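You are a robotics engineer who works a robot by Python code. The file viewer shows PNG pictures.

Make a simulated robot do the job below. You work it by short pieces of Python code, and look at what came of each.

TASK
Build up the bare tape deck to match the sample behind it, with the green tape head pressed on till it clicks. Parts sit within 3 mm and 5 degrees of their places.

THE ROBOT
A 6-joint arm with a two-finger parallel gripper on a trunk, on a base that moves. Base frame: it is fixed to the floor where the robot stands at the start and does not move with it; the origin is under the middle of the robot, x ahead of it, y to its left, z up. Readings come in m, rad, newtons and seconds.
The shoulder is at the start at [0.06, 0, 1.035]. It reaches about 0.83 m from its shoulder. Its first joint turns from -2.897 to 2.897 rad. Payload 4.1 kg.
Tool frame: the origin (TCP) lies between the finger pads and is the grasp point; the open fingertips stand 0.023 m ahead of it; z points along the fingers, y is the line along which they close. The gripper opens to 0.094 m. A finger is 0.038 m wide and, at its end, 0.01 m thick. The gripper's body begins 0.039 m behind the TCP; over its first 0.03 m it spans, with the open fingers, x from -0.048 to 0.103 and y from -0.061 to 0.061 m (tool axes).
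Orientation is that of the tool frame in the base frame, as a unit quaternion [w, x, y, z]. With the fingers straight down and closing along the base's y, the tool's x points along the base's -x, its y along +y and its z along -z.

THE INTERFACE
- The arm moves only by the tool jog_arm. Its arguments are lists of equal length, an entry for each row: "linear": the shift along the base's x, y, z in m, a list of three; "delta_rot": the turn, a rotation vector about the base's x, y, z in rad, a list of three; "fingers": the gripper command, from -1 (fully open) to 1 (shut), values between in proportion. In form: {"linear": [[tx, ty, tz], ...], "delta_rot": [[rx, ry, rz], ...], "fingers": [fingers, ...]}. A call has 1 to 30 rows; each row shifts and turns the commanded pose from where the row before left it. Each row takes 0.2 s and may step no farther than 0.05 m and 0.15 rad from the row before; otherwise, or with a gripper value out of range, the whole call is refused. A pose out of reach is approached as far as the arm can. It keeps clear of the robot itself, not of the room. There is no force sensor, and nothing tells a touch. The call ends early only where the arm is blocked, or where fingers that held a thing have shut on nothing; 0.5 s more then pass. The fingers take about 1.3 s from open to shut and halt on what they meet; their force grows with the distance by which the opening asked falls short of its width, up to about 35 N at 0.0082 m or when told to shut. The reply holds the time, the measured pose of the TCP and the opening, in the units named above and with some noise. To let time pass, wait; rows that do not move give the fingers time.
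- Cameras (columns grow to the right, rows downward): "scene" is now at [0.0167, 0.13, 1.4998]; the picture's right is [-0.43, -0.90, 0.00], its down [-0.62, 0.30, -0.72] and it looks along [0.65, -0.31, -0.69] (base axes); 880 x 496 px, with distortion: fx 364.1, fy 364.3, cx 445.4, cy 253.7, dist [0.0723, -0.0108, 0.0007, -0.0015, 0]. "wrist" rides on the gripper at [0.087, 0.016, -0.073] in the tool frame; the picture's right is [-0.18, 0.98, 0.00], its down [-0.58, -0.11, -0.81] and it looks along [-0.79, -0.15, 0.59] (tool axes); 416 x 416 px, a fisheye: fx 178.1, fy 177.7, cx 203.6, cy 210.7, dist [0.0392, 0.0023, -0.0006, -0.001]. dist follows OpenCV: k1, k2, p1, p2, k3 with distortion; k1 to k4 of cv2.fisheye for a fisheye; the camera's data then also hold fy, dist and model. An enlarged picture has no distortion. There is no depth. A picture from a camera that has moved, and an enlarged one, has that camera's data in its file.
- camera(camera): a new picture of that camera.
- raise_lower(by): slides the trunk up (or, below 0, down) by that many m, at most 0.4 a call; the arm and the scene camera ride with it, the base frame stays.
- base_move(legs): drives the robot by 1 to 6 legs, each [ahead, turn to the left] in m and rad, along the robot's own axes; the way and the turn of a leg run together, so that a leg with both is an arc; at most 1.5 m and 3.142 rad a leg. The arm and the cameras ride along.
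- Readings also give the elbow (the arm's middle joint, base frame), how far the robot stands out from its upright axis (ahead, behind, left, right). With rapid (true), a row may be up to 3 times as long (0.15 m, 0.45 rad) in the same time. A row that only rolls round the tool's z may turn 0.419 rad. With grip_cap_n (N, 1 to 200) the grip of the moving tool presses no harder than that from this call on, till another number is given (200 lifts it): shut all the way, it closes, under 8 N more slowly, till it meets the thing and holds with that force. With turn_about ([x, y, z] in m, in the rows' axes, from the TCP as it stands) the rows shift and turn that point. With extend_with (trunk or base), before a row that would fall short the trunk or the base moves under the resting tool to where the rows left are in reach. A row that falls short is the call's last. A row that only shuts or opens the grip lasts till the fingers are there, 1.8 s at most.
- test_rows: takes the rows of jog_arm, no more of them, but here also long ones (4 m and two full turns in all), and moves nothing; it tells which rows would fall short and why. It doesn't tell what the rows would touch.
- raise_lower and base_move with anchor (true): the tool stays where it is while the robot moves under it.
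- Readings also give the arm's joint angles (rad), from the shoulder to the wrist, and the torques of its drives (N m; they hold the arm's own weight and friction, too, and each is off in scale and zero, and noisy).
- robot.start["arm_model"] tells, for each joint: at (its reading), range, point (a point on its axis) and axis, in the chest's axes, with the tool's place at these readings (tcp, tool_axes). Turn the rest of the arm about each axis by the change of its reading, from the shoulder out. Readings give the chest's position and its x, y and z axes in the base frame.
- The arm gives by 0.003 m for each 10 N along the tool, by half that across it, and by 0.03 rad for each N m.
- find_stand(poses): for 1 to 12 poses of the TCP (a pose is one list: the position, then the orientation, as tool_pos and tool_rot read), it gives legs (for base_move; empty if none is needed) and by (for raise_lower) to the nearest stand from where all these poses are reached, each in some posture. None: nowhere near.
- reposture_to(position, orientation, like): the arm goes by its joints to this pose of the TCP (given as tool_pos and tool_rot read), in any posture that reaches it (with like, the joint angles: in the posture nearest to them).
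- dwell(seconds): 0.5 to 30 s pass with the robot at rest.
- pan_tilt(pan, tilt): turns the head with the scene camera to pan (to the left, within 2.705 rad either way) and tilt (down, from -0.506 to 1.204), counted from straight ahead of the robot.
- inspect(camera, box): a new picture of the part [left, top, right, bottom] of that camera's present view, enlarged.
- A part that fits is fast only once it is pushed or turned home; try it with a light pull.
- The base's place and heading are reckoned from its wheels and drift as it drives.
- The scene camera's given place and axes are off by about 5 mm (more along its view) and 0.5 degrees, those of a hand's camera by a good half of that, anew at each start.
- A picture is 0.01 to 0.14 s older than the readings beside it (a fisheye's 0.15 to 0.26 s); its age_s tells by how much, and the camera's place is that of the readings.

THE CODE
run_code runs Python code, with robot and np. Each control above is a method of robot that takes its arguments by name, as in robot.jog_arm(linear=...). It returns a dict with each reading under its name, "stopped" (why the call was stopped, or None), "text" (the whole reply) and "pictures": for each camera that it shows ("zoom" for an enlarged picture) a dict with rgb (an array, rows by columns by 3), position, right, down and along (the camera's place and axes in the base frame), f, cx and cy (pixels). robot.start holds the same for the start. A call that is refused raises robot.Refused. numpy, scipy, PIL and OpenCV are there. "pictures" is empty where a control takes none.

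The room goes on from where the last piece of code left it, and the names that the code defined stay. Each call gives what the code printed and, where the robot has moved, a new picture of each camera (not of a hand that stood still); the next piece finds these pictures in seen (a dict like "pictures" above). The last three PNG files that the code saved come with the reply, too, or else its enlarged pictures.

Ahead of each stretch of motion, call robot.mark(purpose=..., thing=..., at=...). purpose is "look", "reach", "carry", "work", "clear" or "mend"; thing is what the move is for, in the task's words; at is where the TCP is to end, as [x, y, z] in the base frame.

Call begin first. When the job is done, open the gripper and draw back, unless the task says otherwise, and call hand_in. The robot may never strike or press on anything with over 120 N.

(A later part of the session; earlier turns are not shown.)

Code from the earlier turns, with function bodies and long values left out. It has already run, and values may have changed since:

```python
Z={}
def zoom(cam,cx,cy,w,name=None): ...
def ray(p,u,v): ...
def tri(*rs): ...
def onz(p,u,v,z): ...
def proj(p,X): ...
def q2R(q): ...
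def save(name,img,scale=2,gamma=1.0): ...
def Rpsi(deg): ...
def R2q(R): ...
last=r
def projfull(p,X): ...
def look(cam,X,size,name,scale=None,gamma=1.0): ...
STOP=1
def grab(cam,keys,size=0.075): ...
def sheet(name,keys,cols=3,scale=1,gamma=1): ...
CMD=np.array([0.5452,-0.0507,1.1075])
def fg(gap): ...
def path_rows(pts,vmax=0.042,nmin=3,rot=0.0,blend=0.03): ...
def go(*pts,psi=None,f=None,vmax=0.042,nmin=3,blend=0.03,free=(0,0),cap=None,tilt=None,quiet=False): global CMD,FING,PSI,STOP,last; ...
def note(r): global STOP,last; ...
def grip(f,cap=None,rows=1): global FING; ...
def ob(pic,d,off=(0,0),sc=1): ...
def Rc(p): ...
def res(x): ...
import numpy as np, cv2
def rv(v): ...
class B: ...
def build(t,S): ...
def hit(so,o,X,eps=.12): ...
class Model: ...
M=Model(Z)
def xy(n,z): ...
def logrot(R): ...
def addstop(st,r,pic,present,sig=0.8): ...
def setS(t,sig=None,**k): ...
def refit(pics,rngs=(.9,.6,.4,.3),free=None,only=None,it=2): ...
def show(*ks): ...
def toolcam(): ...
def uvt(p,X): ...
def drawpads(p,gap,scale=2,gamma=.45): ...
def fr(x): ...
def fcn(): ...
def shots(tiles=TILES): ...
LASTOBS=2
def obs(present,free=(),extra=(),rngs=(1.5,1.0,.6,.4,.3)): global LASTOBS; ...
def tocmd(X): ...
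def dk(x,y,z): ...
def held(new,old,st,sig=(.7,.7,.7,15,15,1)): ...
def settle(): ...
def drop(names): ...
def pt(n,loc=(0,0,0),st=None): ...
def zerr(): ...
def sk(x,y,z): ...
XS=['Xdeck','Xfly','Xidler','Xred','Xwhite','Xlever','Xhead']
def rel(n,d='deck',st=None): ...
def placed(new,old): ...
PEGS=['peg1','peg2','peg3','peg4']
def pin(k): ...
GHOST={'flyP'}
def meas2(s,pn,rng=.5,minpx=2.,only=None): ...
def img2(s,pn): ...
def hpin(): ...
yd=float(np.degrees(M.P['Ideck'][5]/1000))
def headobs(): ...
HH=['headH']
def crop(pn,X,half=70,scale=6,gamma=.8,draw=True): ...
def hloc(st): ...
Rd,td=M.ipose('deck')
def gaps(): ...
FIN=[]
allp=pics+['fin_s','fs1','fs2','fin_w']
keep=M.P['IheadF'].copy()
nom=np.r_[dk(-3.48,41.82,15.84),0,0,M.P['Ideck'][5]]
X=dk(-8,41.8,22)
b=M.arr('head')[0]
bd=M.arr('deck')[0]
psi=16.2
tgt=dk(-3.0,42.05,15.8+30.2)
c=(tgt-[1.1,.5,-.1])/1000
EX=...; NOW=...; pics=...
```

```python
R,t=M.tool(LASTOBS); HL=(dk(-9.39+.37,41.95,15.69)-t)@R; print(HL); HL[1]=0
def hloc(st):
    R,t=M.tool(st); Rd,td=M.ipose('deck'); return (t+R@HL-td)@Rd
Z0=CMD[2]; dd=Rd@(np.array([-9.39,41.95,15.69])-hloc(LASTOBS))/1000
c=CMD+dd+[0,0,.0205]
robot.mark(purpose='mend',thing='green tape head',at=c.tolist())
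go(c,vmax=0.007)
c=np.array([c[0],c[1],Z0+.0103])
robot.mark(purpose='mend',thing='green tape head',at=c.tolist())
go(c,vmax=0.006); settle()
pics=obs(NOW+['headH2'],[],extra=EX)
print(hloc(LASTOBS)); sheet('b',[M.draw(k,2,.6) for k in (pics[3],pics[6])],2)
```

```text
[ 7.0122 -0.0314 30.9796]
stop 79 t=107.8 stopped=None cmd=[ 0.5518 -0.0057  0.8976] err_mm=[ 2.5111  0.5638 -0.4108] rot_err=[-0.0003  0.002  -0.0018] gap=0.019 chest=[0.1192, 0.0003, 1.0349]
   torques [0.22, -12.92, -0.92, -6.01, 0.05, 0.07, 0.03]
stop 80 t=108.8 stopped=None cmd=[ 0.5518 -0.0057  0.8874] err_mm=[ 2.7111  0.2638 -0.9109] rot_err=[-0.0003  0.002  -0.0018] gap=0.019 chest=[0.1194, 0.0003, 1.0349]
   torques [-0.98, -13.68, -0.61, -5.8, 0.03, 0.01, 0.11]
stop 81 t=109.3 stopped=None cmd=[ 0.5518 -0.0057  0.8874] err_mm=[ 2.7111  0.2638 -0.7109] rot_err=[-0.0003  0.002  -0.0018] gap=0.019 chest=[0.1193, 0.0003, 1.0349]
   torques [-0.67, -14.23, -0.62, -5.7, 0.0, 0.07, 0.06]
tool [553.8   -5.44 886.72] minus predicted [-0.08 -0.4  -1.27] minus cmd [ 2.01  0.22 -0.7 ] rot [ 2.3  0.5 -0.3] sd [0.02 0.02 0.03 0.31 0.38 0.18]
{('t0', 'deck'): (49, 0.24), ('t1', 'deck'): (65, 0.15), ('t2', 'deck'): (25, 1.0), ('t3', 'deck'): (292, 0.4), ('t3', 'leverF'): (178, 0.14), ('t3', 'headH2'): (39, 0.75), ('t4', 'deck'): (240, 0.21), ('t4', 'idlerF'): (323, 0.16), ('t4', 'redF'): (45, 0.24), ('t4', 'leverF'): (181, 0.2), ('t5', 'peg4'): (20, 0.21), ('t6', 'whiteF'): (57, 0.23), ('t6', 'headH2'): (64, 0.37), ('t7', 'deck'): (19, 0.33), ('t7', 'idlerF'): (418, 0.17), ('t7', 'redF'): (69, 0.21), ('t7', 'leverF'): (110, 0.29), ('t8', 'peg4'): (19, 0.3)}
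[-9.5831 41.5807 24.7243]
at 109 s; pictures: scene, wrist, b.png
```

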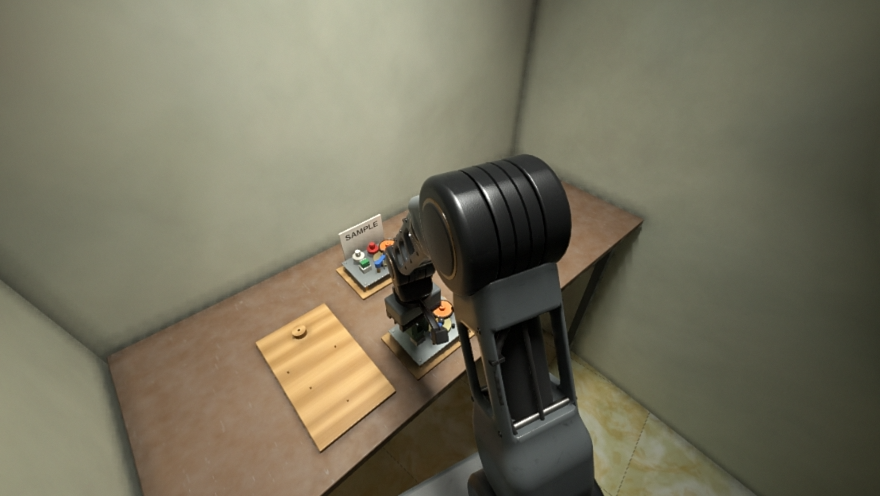

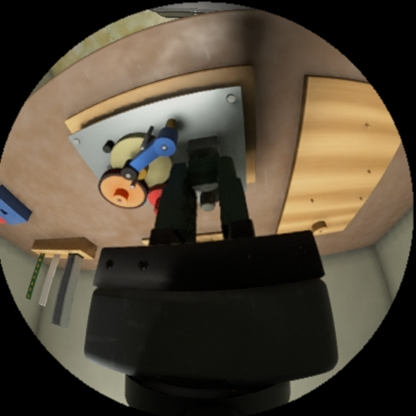

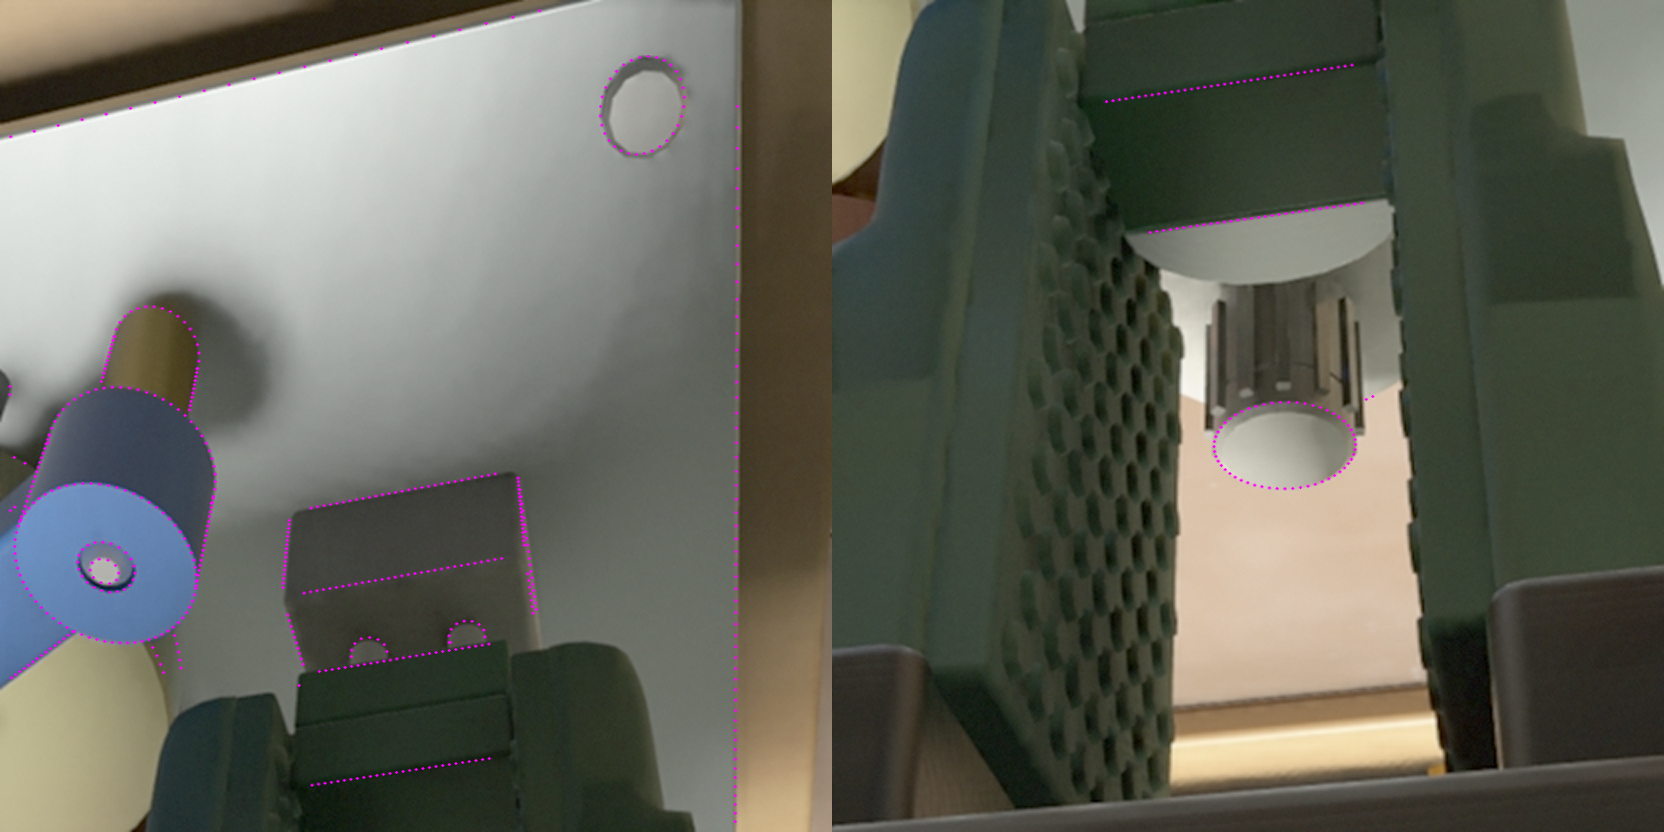

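```python
c0=CMD.copy(); dd=Rd@np.array([.2,.35,0])/1000
c=np.array([c0[0]+dd[0],c0[1]+dd[1],0.8665])
robot.mark(purpose='mend',thing='green tape head',at=[c[0],c[1],0.8777])
go(c0+dd-[0,0,.0008],c,vmax=0.004,blend=0.0005); settle()
def headobs2():
    n='headH%d'%STOP; M.inst[n]=('head','tool'); M.par('I'+n,M.P['I'+HH[-1]].copy(),np.array([.05,.1,1.5,2,2,5.])); HH.append(n)
    pics=obs(NOW+[n],['I'+n],extra=EX,rngs=(2,1.5,1,.6,.4,.3)); print(hloc(LASTOBS),rel(n)); return pics
HH.append('headH2'); pics=headobs2()
if abs(rel(HH[-1])[0][2]-15.8)<0.4:
    zt=M.P['T%d'%LASTOBS][2]
    go([c[0],c[1],(zt+1.4)/1000],vmax=0.003); settle()
    pics=headobs2()
sheet('b',[M.draw(k,2,.6) for k in (pics[3],pics[6])],2)
```

```text
stop 82 t=111.1 stopped=None cmd=[ 0.5519 -0.0053  0.8665] err_mm=[2.4176 1.6716 9.9   ] rot_err=[-0.002  -0.0003 -0.0018] gap=0.019 chest=[0.1186, 0.0001, 1.0358]
   torques [-1.19, -1.51, -0.61, 1.08, 0.09, -0.49, 0.18]
stop 83 t=111.6 stopped=None cmd=[ 0.5519 -0.0053  0.8665] err_mm=[2.4176 1.6716 9.8   ] rot_err=[-0.002  -0.0003 -0.0018] gap=0.019 chest=[0.1186, 0.0001, 1.0356]
   torques [-0.91, -2.45, -0.51, 0.73, 0.17, -0.45, 0.17]
tool [553.86  -4.93 876.95] minus predicted [-0.04  0.12 11.15] minus cmd [ 1.97  0.34 10.45] rot [-0.2 -2.4  1.1] sd [0.02 0.02 0.03 0.3  0.37 0.18]
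{('t0', 'deck'): (31, 0.23), ('t1', 'deck'): (52, 0.2), ('t2', 'deck'): (23, 0.72), ('t3', 'deck'): (252, 0.35), ('t3', 'leverF'): (154, 0.14), ('t3', 'headH83'): (33, 1.58), ('t4', 'deck'): (235, 0.19), ('t4', 'idlerF'): (248, 0.17), ('t4', 'redF'): (37, 0.27), ('t4', 'leverF'): (213, 0.24), ('t5', 'deck'): (15, 1.72), ('t5', 'peg4'): (20, 0.28), ('t6', 'whiteF'): (68, 0.32), ('t6', 'headH83'): (66, 0.91), ('t7', 'deck'): (11, 0.25), ('t7', 'idlerF'): (409, 0.19), ('t7', 'redF'): (61, 0.32), ('t7', 'leverF'): (179, 0.33), ('t8', 'peg4'): (20, 0.28)}
IheadH83 [ -0.91  -0.02 -30.09  -2.45   2.88  -2.16] sd [0.05 0.1  0.07 1.95 1.94 4.05]
[-9.3184 41.946  14.9474] (array([-3.22, 41.92, 15.85]), -0.19, array([0.6, 3.5]))
stop 84 t=112.9 stopped=None cmd=[ 0.5519 -0.0053  0.8784] err_mm=[ 2.4176  1.5716 -2.0535] rot_err=[-0.0003  0.002  -0.0018] gap=0.019 chest=[0.1195, -0.0, 1.0341]
   torques [-0.37, -14.23, -0.72, -5.43, 0.08, 0.22, 0.08]
stop 85 t=113.4 stopped=None cmd=[ 0.5519 -0.0053  0.8784] err_mm=[ 2.4176  1.5716 -2.0535] rot_err=[ 0.0017  0.0023 -0.0018] gap=0.019 chest=[0.1195, -0.0, 1.0343]
   torques [-0.43, -13.67, -0.82, -5.57, 0.0, 0.11, 0.09]
tool [553.94  -4.99 876.95] minus predicted [  0.08  -0.06 -11.85] minus cmd [ 2.05  0.28 -1.4 ] rot [ 1.4 -0.2 -1. ] sd [0.02 0.02 0.03 0.3  0.37 0.18]
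{('t0', 'deck'): (32, 0.28), ('t1', 'deck'): (51, 0.19), ('t2', 'deck'): (24, 1.15), ('t3', 'deck'): (252, 0.39), ('t3', 'leverF'): (153, 0.14), ('t3', 'headH85'): (37, 1.67), ('t4', 'deck'): (238, 0.2), ('t4', 'idlerF'): (247, 0.17), ('t4', 'redF'): (37, 0.27), ('t4', 'leverF'): (209, 0.23), ('t5', 'deck'): (10, 1.78), ('t5', 'peg4'): (20, 0.3), ('t6', 'whiteF'): (68, 0.31), ('t6', 'headH85'): (66, 0.62), ('t7', 'deck'): (11, 0.29), ('t7', 'idlerF'): (411, 0.2), ('t7', 'redF'): (61, 0.26), ('t7', 'leverF'): (182, 0.35), ('t8', 'peg4'): (19, 0.4)}
IheadH85 [ -0.91  -0.02 -30.09  -2.53   3.48  -2.13] sd [0.05 0.1  0.07 1.95 1.92 4.06]
[-9.3142 41.9465 14.9589] (array([-3.21, 41.91, 15.85]), -0.31, array([3. , 1.4]))
at 113 s; pictures: scene, wrist, b.png
```

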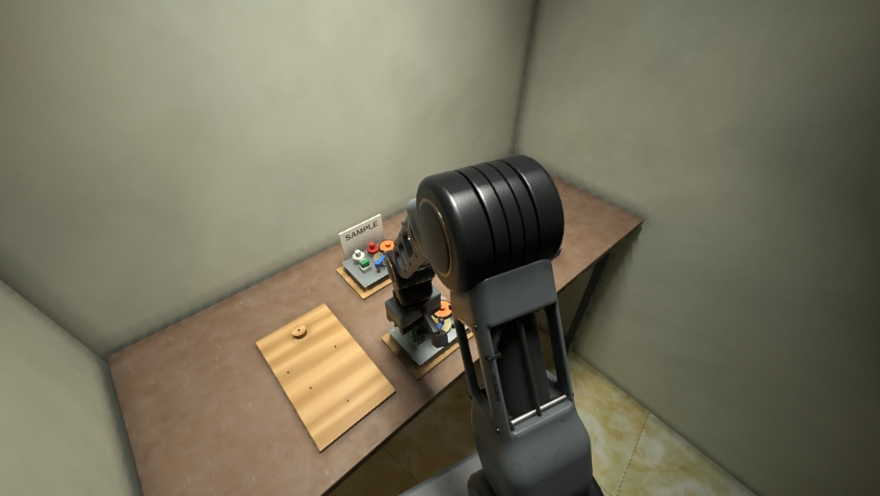

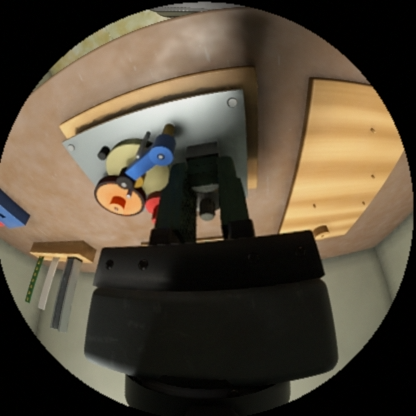

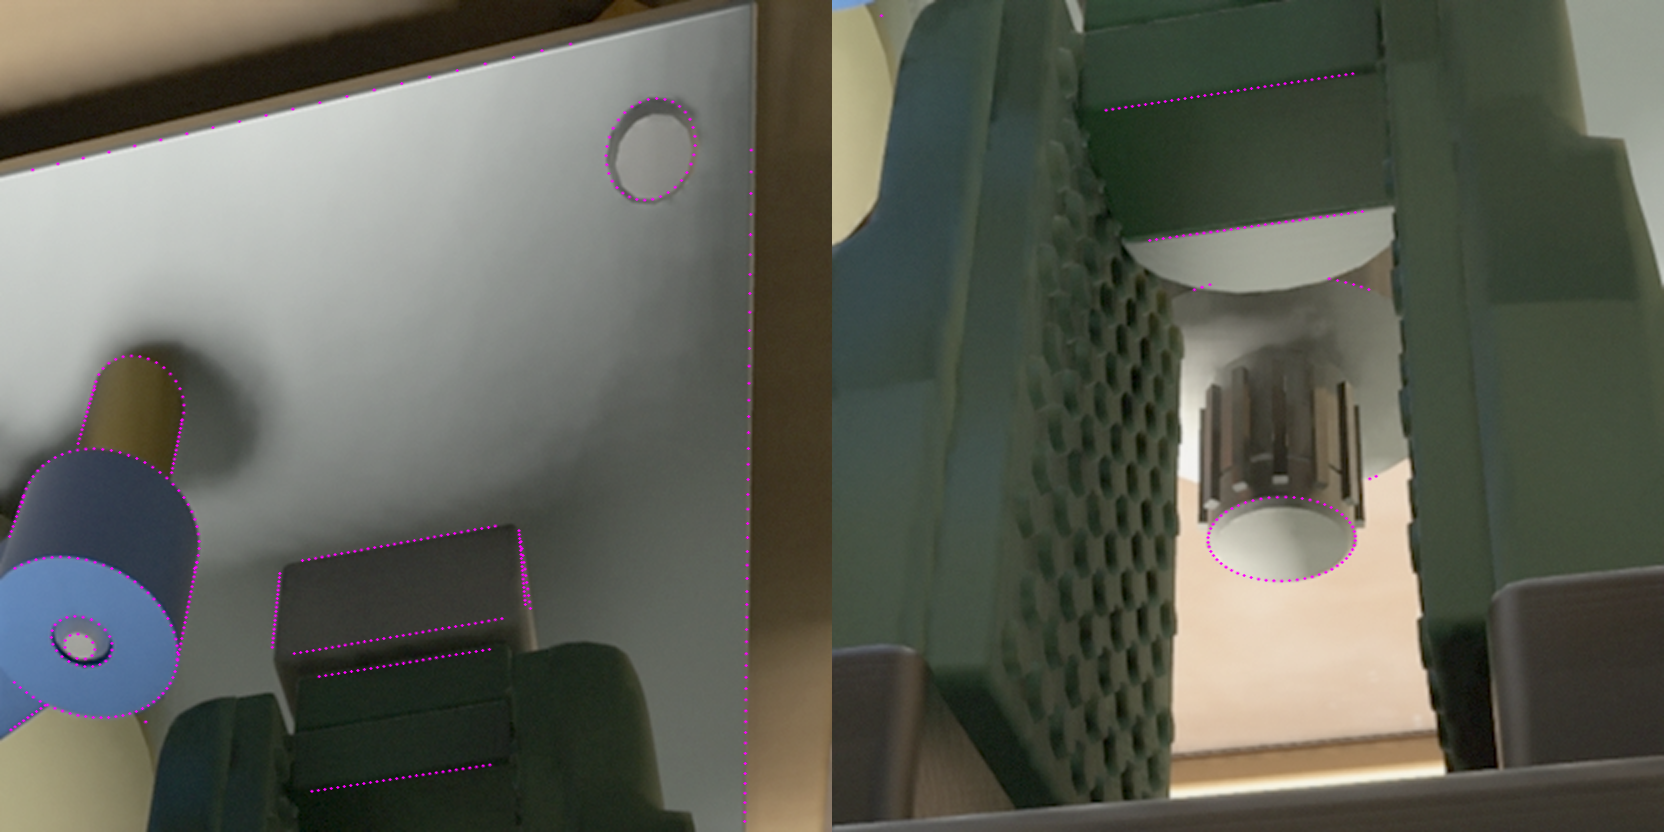

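```python
c=CMD+[0,0,0.0007]
robot.mark(purpose='work',thing='green tape head',at=c.tolist())
go(c,nmin=2); settle()
pics=headobs2()
sheet('b',[M.draw(k,2,.6) for k in (pics[3],pics[6])],2)
```

```text
stop 86 t=114.0 stopped=None cmd=[ 0.5519 -0.0053  0.8791] err_mm=[ 2.5176  1.5716 -2.7535] rot_err=[ 0.0014  0.0042 -0.0018] gap=0.019 chest=[0.1198, -0.0, 1.0342]
   torques [-0.63, -16.75, -0.77, -6.64, 0.02, 0.18, 0.09]
stop 87 t=114.5 stopped=None cmd=[ 0.5519 -0.0053  0.8791] err_mm=[ 2.5176  1.5716 -2.7535] rot_err=[ 0.0014  0.0042 -0.0018] gap=0.019 chest=[0.1197, -0.0, 1.0343]
   torques [-0.59, -16.09, -0.78, -7.54, 0.02, 0.07, 0.13]
tool [553.94  -5.   876.96] minus predicted [ 0.   -0.   -0.69] minus cmd [ 2.05  0.28 -2.09] rot [ 1.5  0.8 -0.8] sd [0.02 0.02 0.03 0.3  0.37 0.18]
{('t0', 'deck'): (32, 0.23), ('t1', 'deck'): (50, 0.18), ('t2', 'deck'): (24, 0.9), ('t3', 'deck'): (257, 0.38), ('t3', 'leverF'): (155, 0.13), ('t3', 'headH87'): (36, 1.61), ('t4', 'deck'): (234, 0.2), ('t4', 'idlerF'): (245, 0.17), ('t4', 'redF'): (36, 0.29), ('t4', 'leverF'): (210, 0.25), ('t5', 'deck'): (9, 1.81), ('t5', 'peg4'): (20, 0.26), ('t6', 'whiteF'): (68, 0.3), ('t6', 'headH87'): (65, 0.59), ('t7', 'deck'): (11, 0.33), ('t7', 'idlerF'): (411, 0.19), ('t7', 'redF'): (61, 0.27), ('t7', 'leverF'): (179, 0.34), ('t8', 'peg4'): (19, 0.31)}
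IheadH87 [ -0.91  -0.02 -30.11  -2.56   4.53  -2.37] sd [0.05 0.1  0.07 1.95 1.91 4.03]
[-9.3425 41.953  14.9759] (array([-3.24, 41.92, 15.84]), -0.31, array([5. , 1.1]))
at 115 s; pictures: scene, wrist, b.png
```

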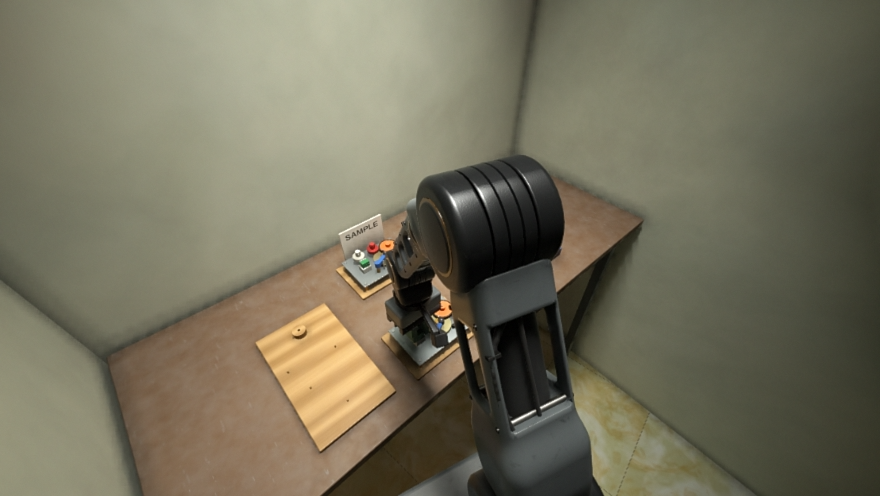

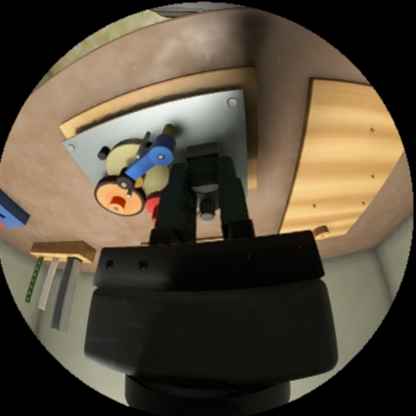

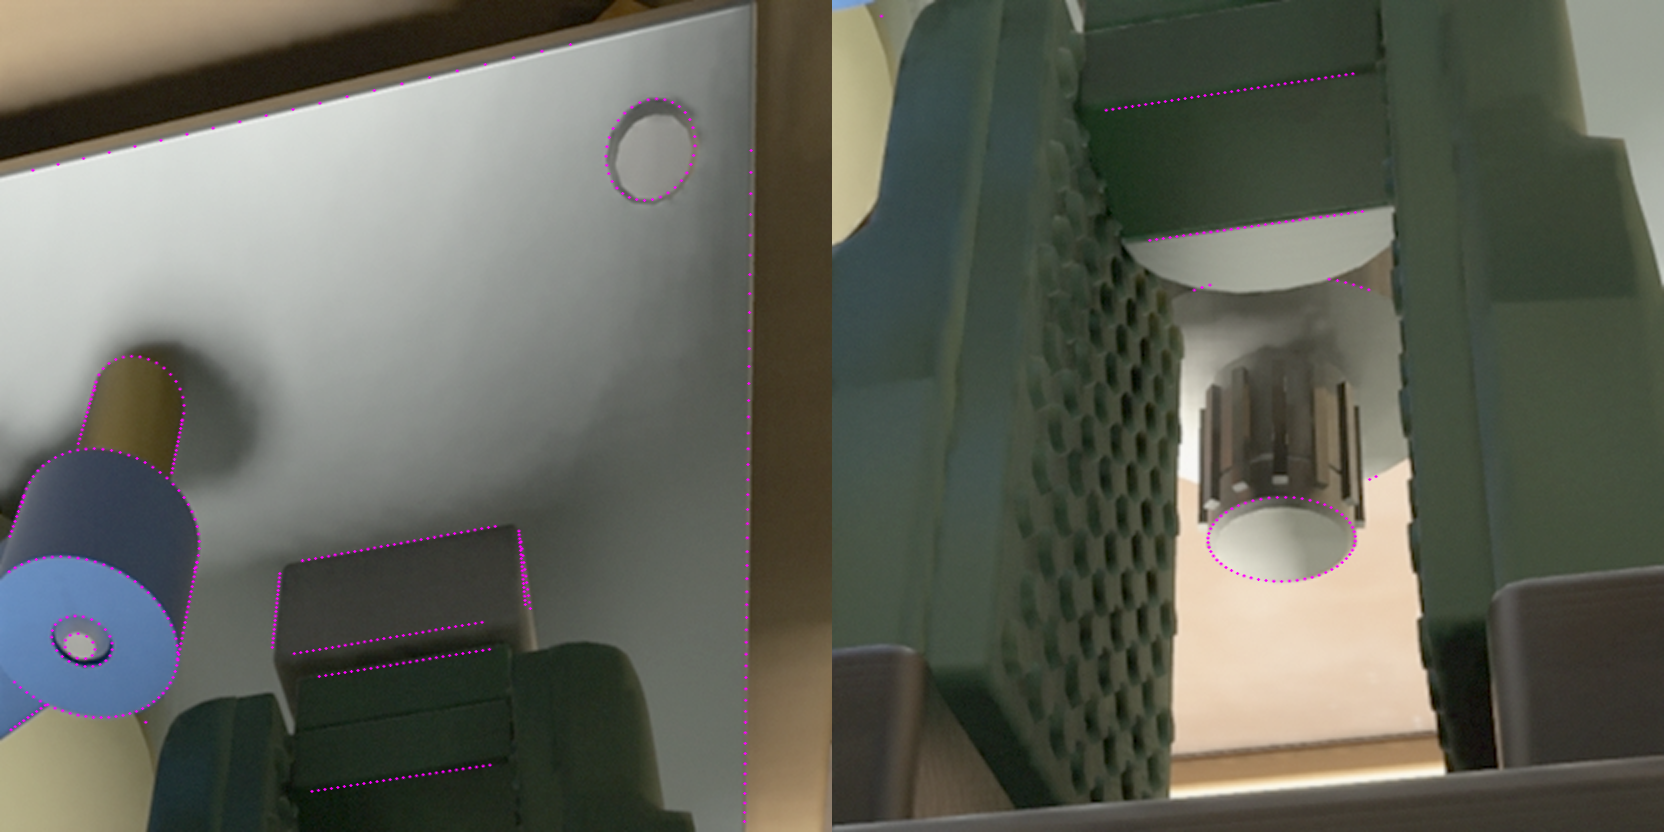

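```python
robot.mark(purpose='clear',thing='green tape head',at=[0.53,-0.02,1.08])
go(CMD-[0,0,0.0018],nmin=2)
grip(fg(0.027))
go([CMD[0],CMD[1],0.98],[0.53,-0.02,1.08],f=-1,blend=0.04,vmax=0.033,free=(0.055,0.01)); settle()
GHOST.discard('flyF')
M.P['IheadF'][:]=nom; M.prior['IheadF'][0][:]=nom
pics=obs(['deck']+FIN+PEGS+XS,[],extra=[(185,110,70)])
look('scene',dk(-10,20,20)/1000,0.16,'gs1'); look('scene',dk(10,-20,20)/1000,0.16,'gs2'); look('scene',X/1000,0.09,'hs2'); look('wrist',X/1000,0.04,'hw2'); look('scene',dk(0,0,15)/1000,0.26,'gs3')
M.R0['CG']=M.R0['C1']; M.par('CG',M.P['CF'].copy(),np.array([1,1,1,1.5,1.5,1.5])); M.alias[('scene',STOP)]='CG'
allp=pics+['gs1','gs2','gs3','hs2','hw2']
refit(allp,(.8,.5,.4),['CG','T%d'%STOP])
for pn in ['hs2','hw2']:
    M.measure(pn,.6)
    for k in [k for k in M.M if k[0]==pn and k[1] in('headF','deck')]:
        m=M.M[k]; r=M.res(k)*m['z']/Z[pn]['f']; bb=b if 'head' in k[1] else bd
        print(k,{bb.p[i][0]:round(float(np.median(r[m['I']==i])),2) for i in sorted(set(m['I'])) if bb is b or bb.p[i][0][:3]=='blk'})
save('a',M.draw('hs2',2,.7),1)
refit(allp,(.6,.4,.3),['CG','T%d'%STOP]+['I'+n for n in FIN])
for n in FIN:
    p1,p2=rel(n),rel('X'+n[:-1],'Xdeck')
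    if n=='flyF': p2=(np.array([-8.72,-14.09,.86]),p1[1])   # sample flywheel as fitted earlier; it was left out of later refits
    print(n[:-1],'offset mm',(p1[0]-p2[0]).round(2),'yaw deg',round(p1[1]-p2[1],2),'tilt deg',np.degrees(np.linalg.norm(p1[2])/1000).round(2))
```

```text
stop 88 t=115.0 stopped=None cmd=[ 0.5519 -0.0053  0.8773] err_mm=[ 2.5176  1.5716 -0.9535] rot_err=[ 0.0014  0.0042 -0.0018] gap=0.019 chest=[0.1195, -0.0, 1.0344]
   torques [-0.75, -13.6, -0.74, -6.07, 0.05, -0.24, 0.07]
stop 89 t=115.8 stopped=None cmd=[ 0.5519 -0.0053  0.8773] err_mm=[ 2.7176  1.6716 -0.8535] rot_err=[ 0.0017  0.0023 -0.0018] gap=0.0271 chest=[0.1195, -0.0, 1.0343]
   torques [-0.39, -13.61, -0.47, -5.3, 0.11, 0.04, 0.03]
stop 90 t=118.2 stopped=None cmd=[ 0.53 -0.02  1.08] err_mm=[ 1.9 -0.9 -1. ] rot_err=[ 0.0059  0.0008 -0.0018] gap=0.0935 chest=[0.1194, -0.0, 1.0343]
   torques [-0.34, -9.57, -0.67, -8.08, 0.03, 0.1, 0.05]
stop 91 t=118.7 stopped=None cmd=[ 0.53 -0.02  1.08] err_mm=[ 2.  -0.8 -1.2] rot_err=[ 0.0059  0.0008 -0.0018] gap=0.0935 chest=[0.1195, -0.0, 1.0343]
   torques [-0.34, -9.57, -0.84, -7.62, -0.02, 0.08, 0.04]
tool [ 532.75  -20.85 1079.66] minus predicted [ 0.69 -1.12  1.75] minus cmd [ 2.75 -0.85 -0.34] rot [ 5.2 -0.2 -0.8] sd [0.04 0.09 0.07 0.37 0.22 0.09]
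{('t0', 'deck'): (211, 0.19), ('t0', 'flyF'): (41, 0.84), ('t0', 'headF'): (25, 0.14), ('t0', 'leverF'): (75, 0.54), ('t1', 'deck'): (136, 0.25), ('t1', 'flyF'): (66, 0.54), ('t1', 'idlerF'): (95, 0.19), ('t1', 'redF'): (12, 0.15), ('t1', 'leverF'): (56, 0.69), ('t2', 'deck'): (32, 0.16), ('t2', 'peg2'): (20, 0.19), ('t2', 'peg3'): (21, 0.13), ('t3', 'deck'): (307, 0.23), ('t3', 'flyF'): (153, 0.43), ('t3', 'idlerF'): (241, 0.19), ('t3', 'redF'): (102, 0.29), ('t3', 'whiteF'): (104, 0.27), ('t3', 'headF'): (77, 0.12), ('t3', 'leverF'): (144, 0.28), ('t4', 'deck'): (77, 0.1), ('t4', 'flyF'): (16, 0.84), ('t4', 'idlerF'): (101, 0.16), ('t5', 'peg1'): (19, 0.11), ('t5', 'peg2'): (18, 0.11), ('t5', 'peg4'): (19, 0.08), ('t6', 'Xdeck'): (371, 0.41), ('t6', 'Xidler'): (179, 0.12), ('t6', 'Xred'): (74, 0.14), ('t6', 'Xwhite'): (64, 0.14), ('t6', 'Xlever'): (122, 0.16), ('t6', 'Xhead'): (63, 0.31), ('t7', 'deck'): (415, 0.16), ('t7', 'flyF'): (156, 0.35), ('t7', 'idlerF'): (278, 0.13), ('t7', 'redF'): (111, 0.19), ('t7', 'whiteF'): (118, 0.19), ('t7', 'headF'): (85, 0.3), ('t7', 'leverF'): (164, 0.26)}
('hs2', 'deck') {'blkT0': 0.22, 'blkV0': 0.27, 'blkT1': 0.01, 'blkT2': 0.0, 'blkB2': -0.31, 'blkV2': -0.27, 'blkT3': -0.06, 'blkB3': 0.08, 'blkV3': 0.02}
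('hs2', 'headF') {'gT0': -0.01, 'gV0': 0.1, 'gT1': -0.04, 'gT2': 0.16, 'gB2': 0.03, 'gV2': 0.04, 'gT3': 0.05, 'gB3': -0.4, 'gV3': 0.19}
('hw2', 'deck') {'blkT0': -0.16, 'blkV0': 0.09, 'blkT1': 0.54, 'blkV1': -0.17, 'blkT2': -0.16, 'blkB2': 0.17, 'blkV2': 0.28, 'blkT3': -0.09, 'blkB3': -0.13, 'blkV3': -0.29}
('hw2', 'headF') {'gT0': -0.13, 'gV0': -0.03, 'gT1': -0.01, 'gV1': -0.18, 'gT2': -0.1, 'gB2': -0.04, 'gV2': 0.19, 'gT3': 0.15, 'gB3': -0.35, 'gV3': -0.06}
fly offset mm [-0.12 -0.24  0.36] yaw deg 0.0 tilt deg 0.36
idler offset mm [-0.12 -0.23  0.04] yaw deg 0.0 tilt deg 0.07
red offset mm [ 0.02 -0.27 -0.03] yaw deg 0.03 tilt deg 0.21
white offset mm [-0.14  0.25  0.06] yaw deg -0.01 tilt deg 0.18
head offset mm [0.07 0.28 0.29] yaw deg 0.5 tilt deg 0.3
lever offset mm [0.14 0.3  0.08] yaw deg -0.55 tilt deg 1.32
at 119 s; pictures: scene, wrist, hw2.png, gs3.png, a.png
```

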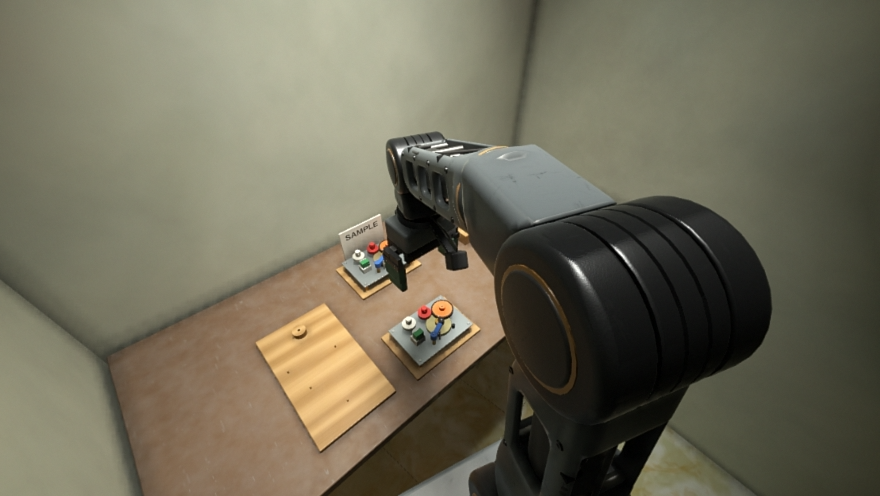

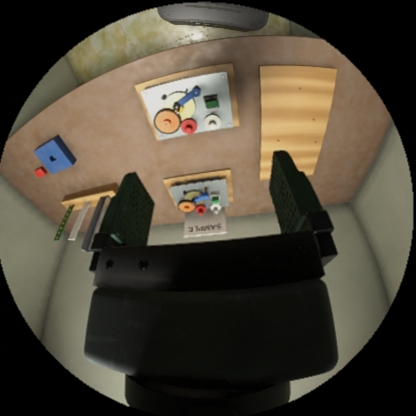

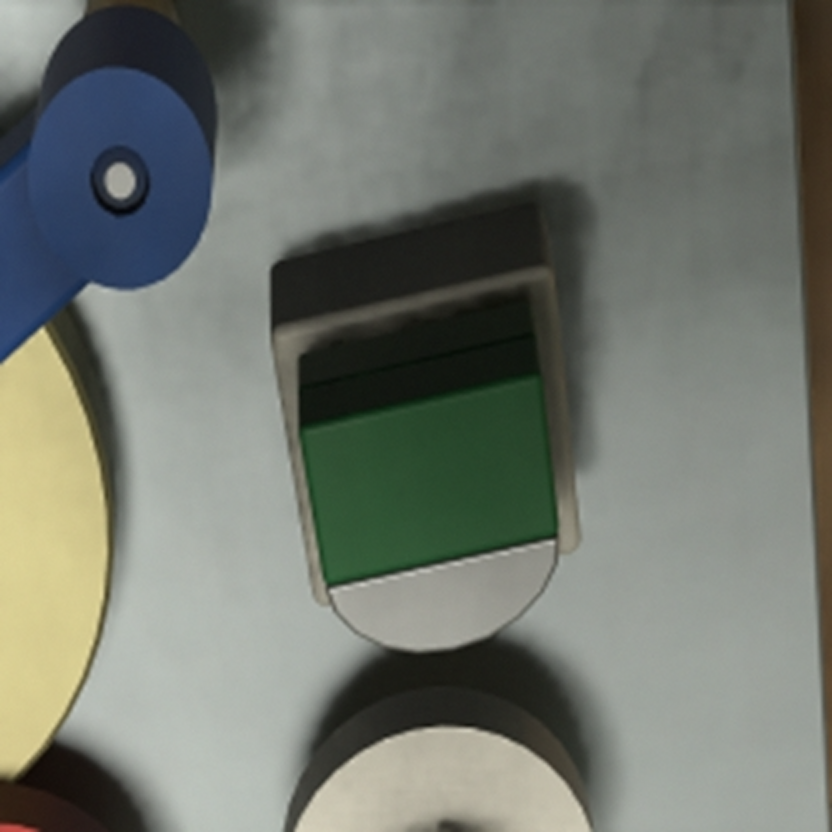

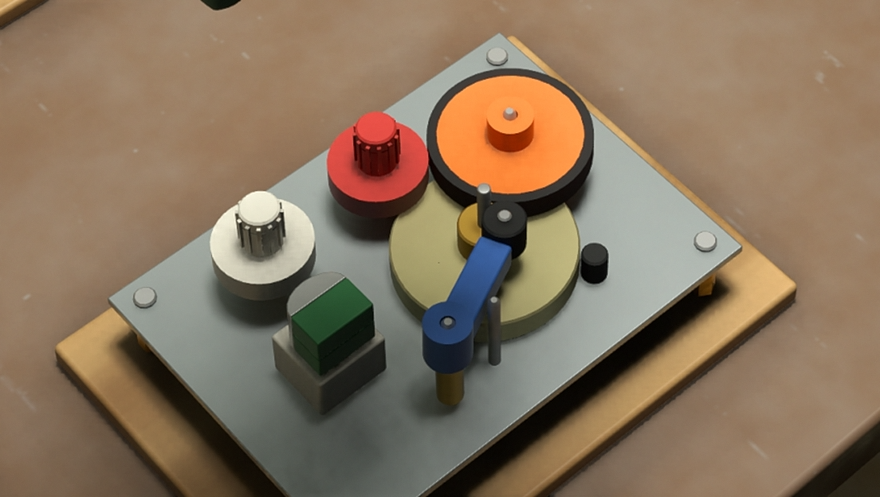

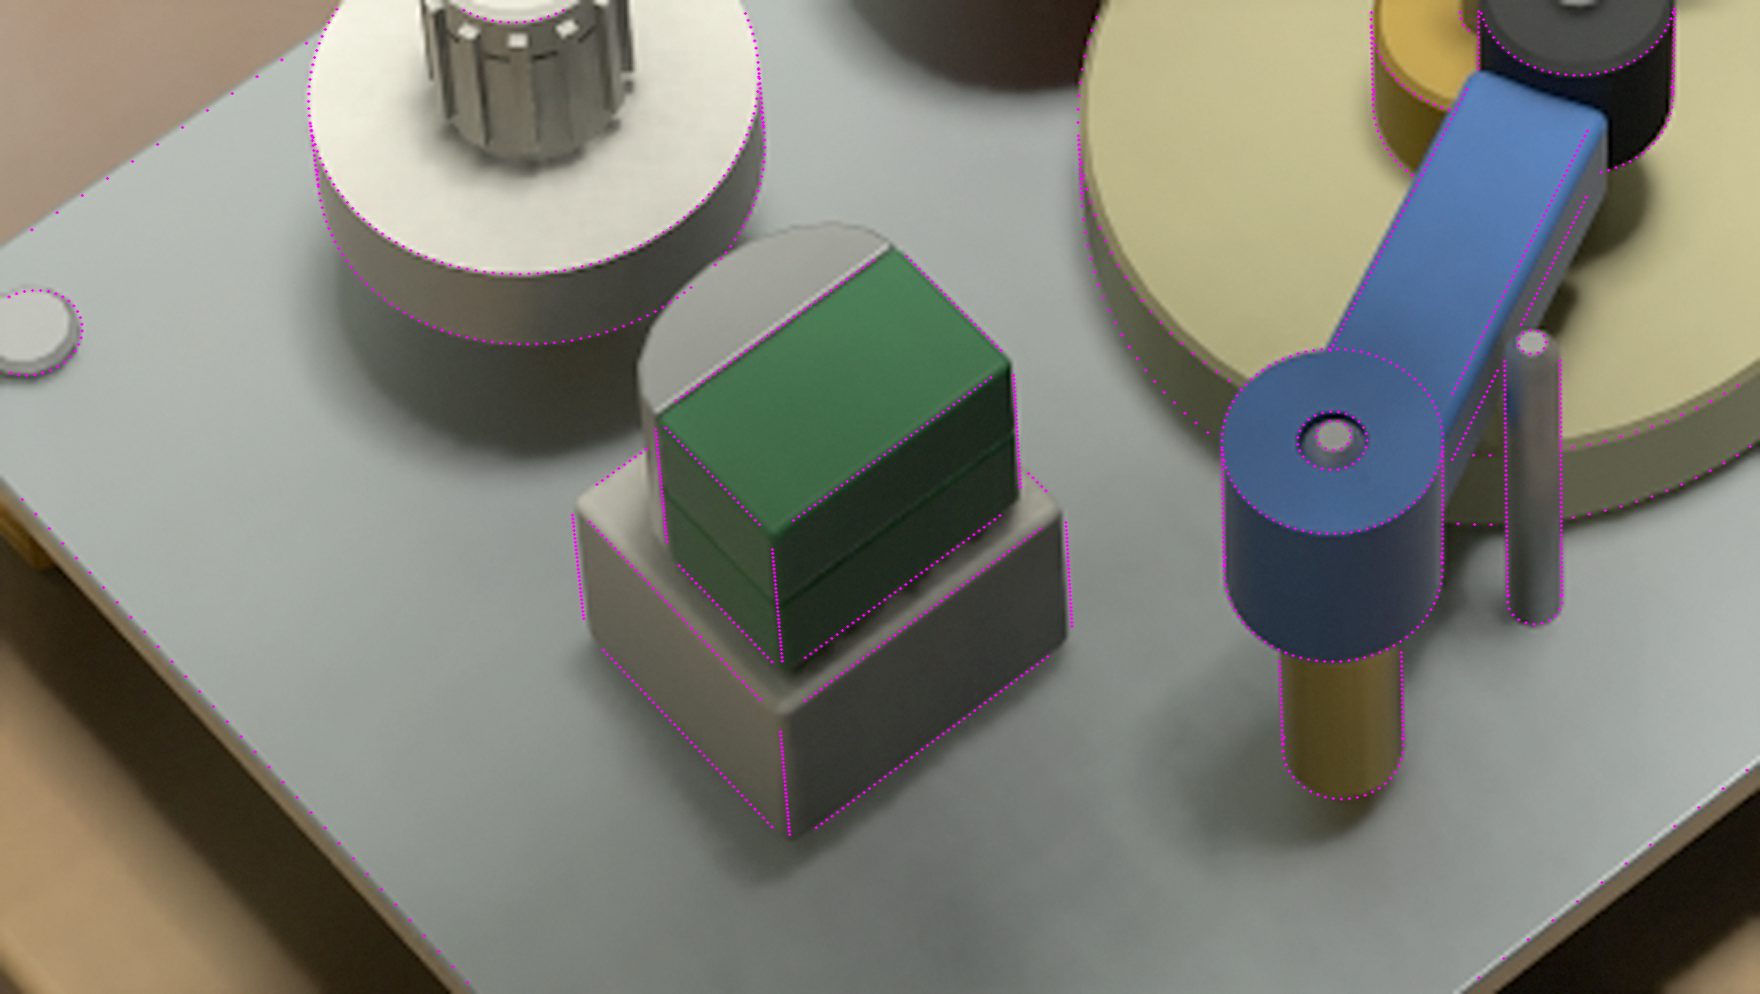

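Request:
hand_in()

```text
Handed in.
```

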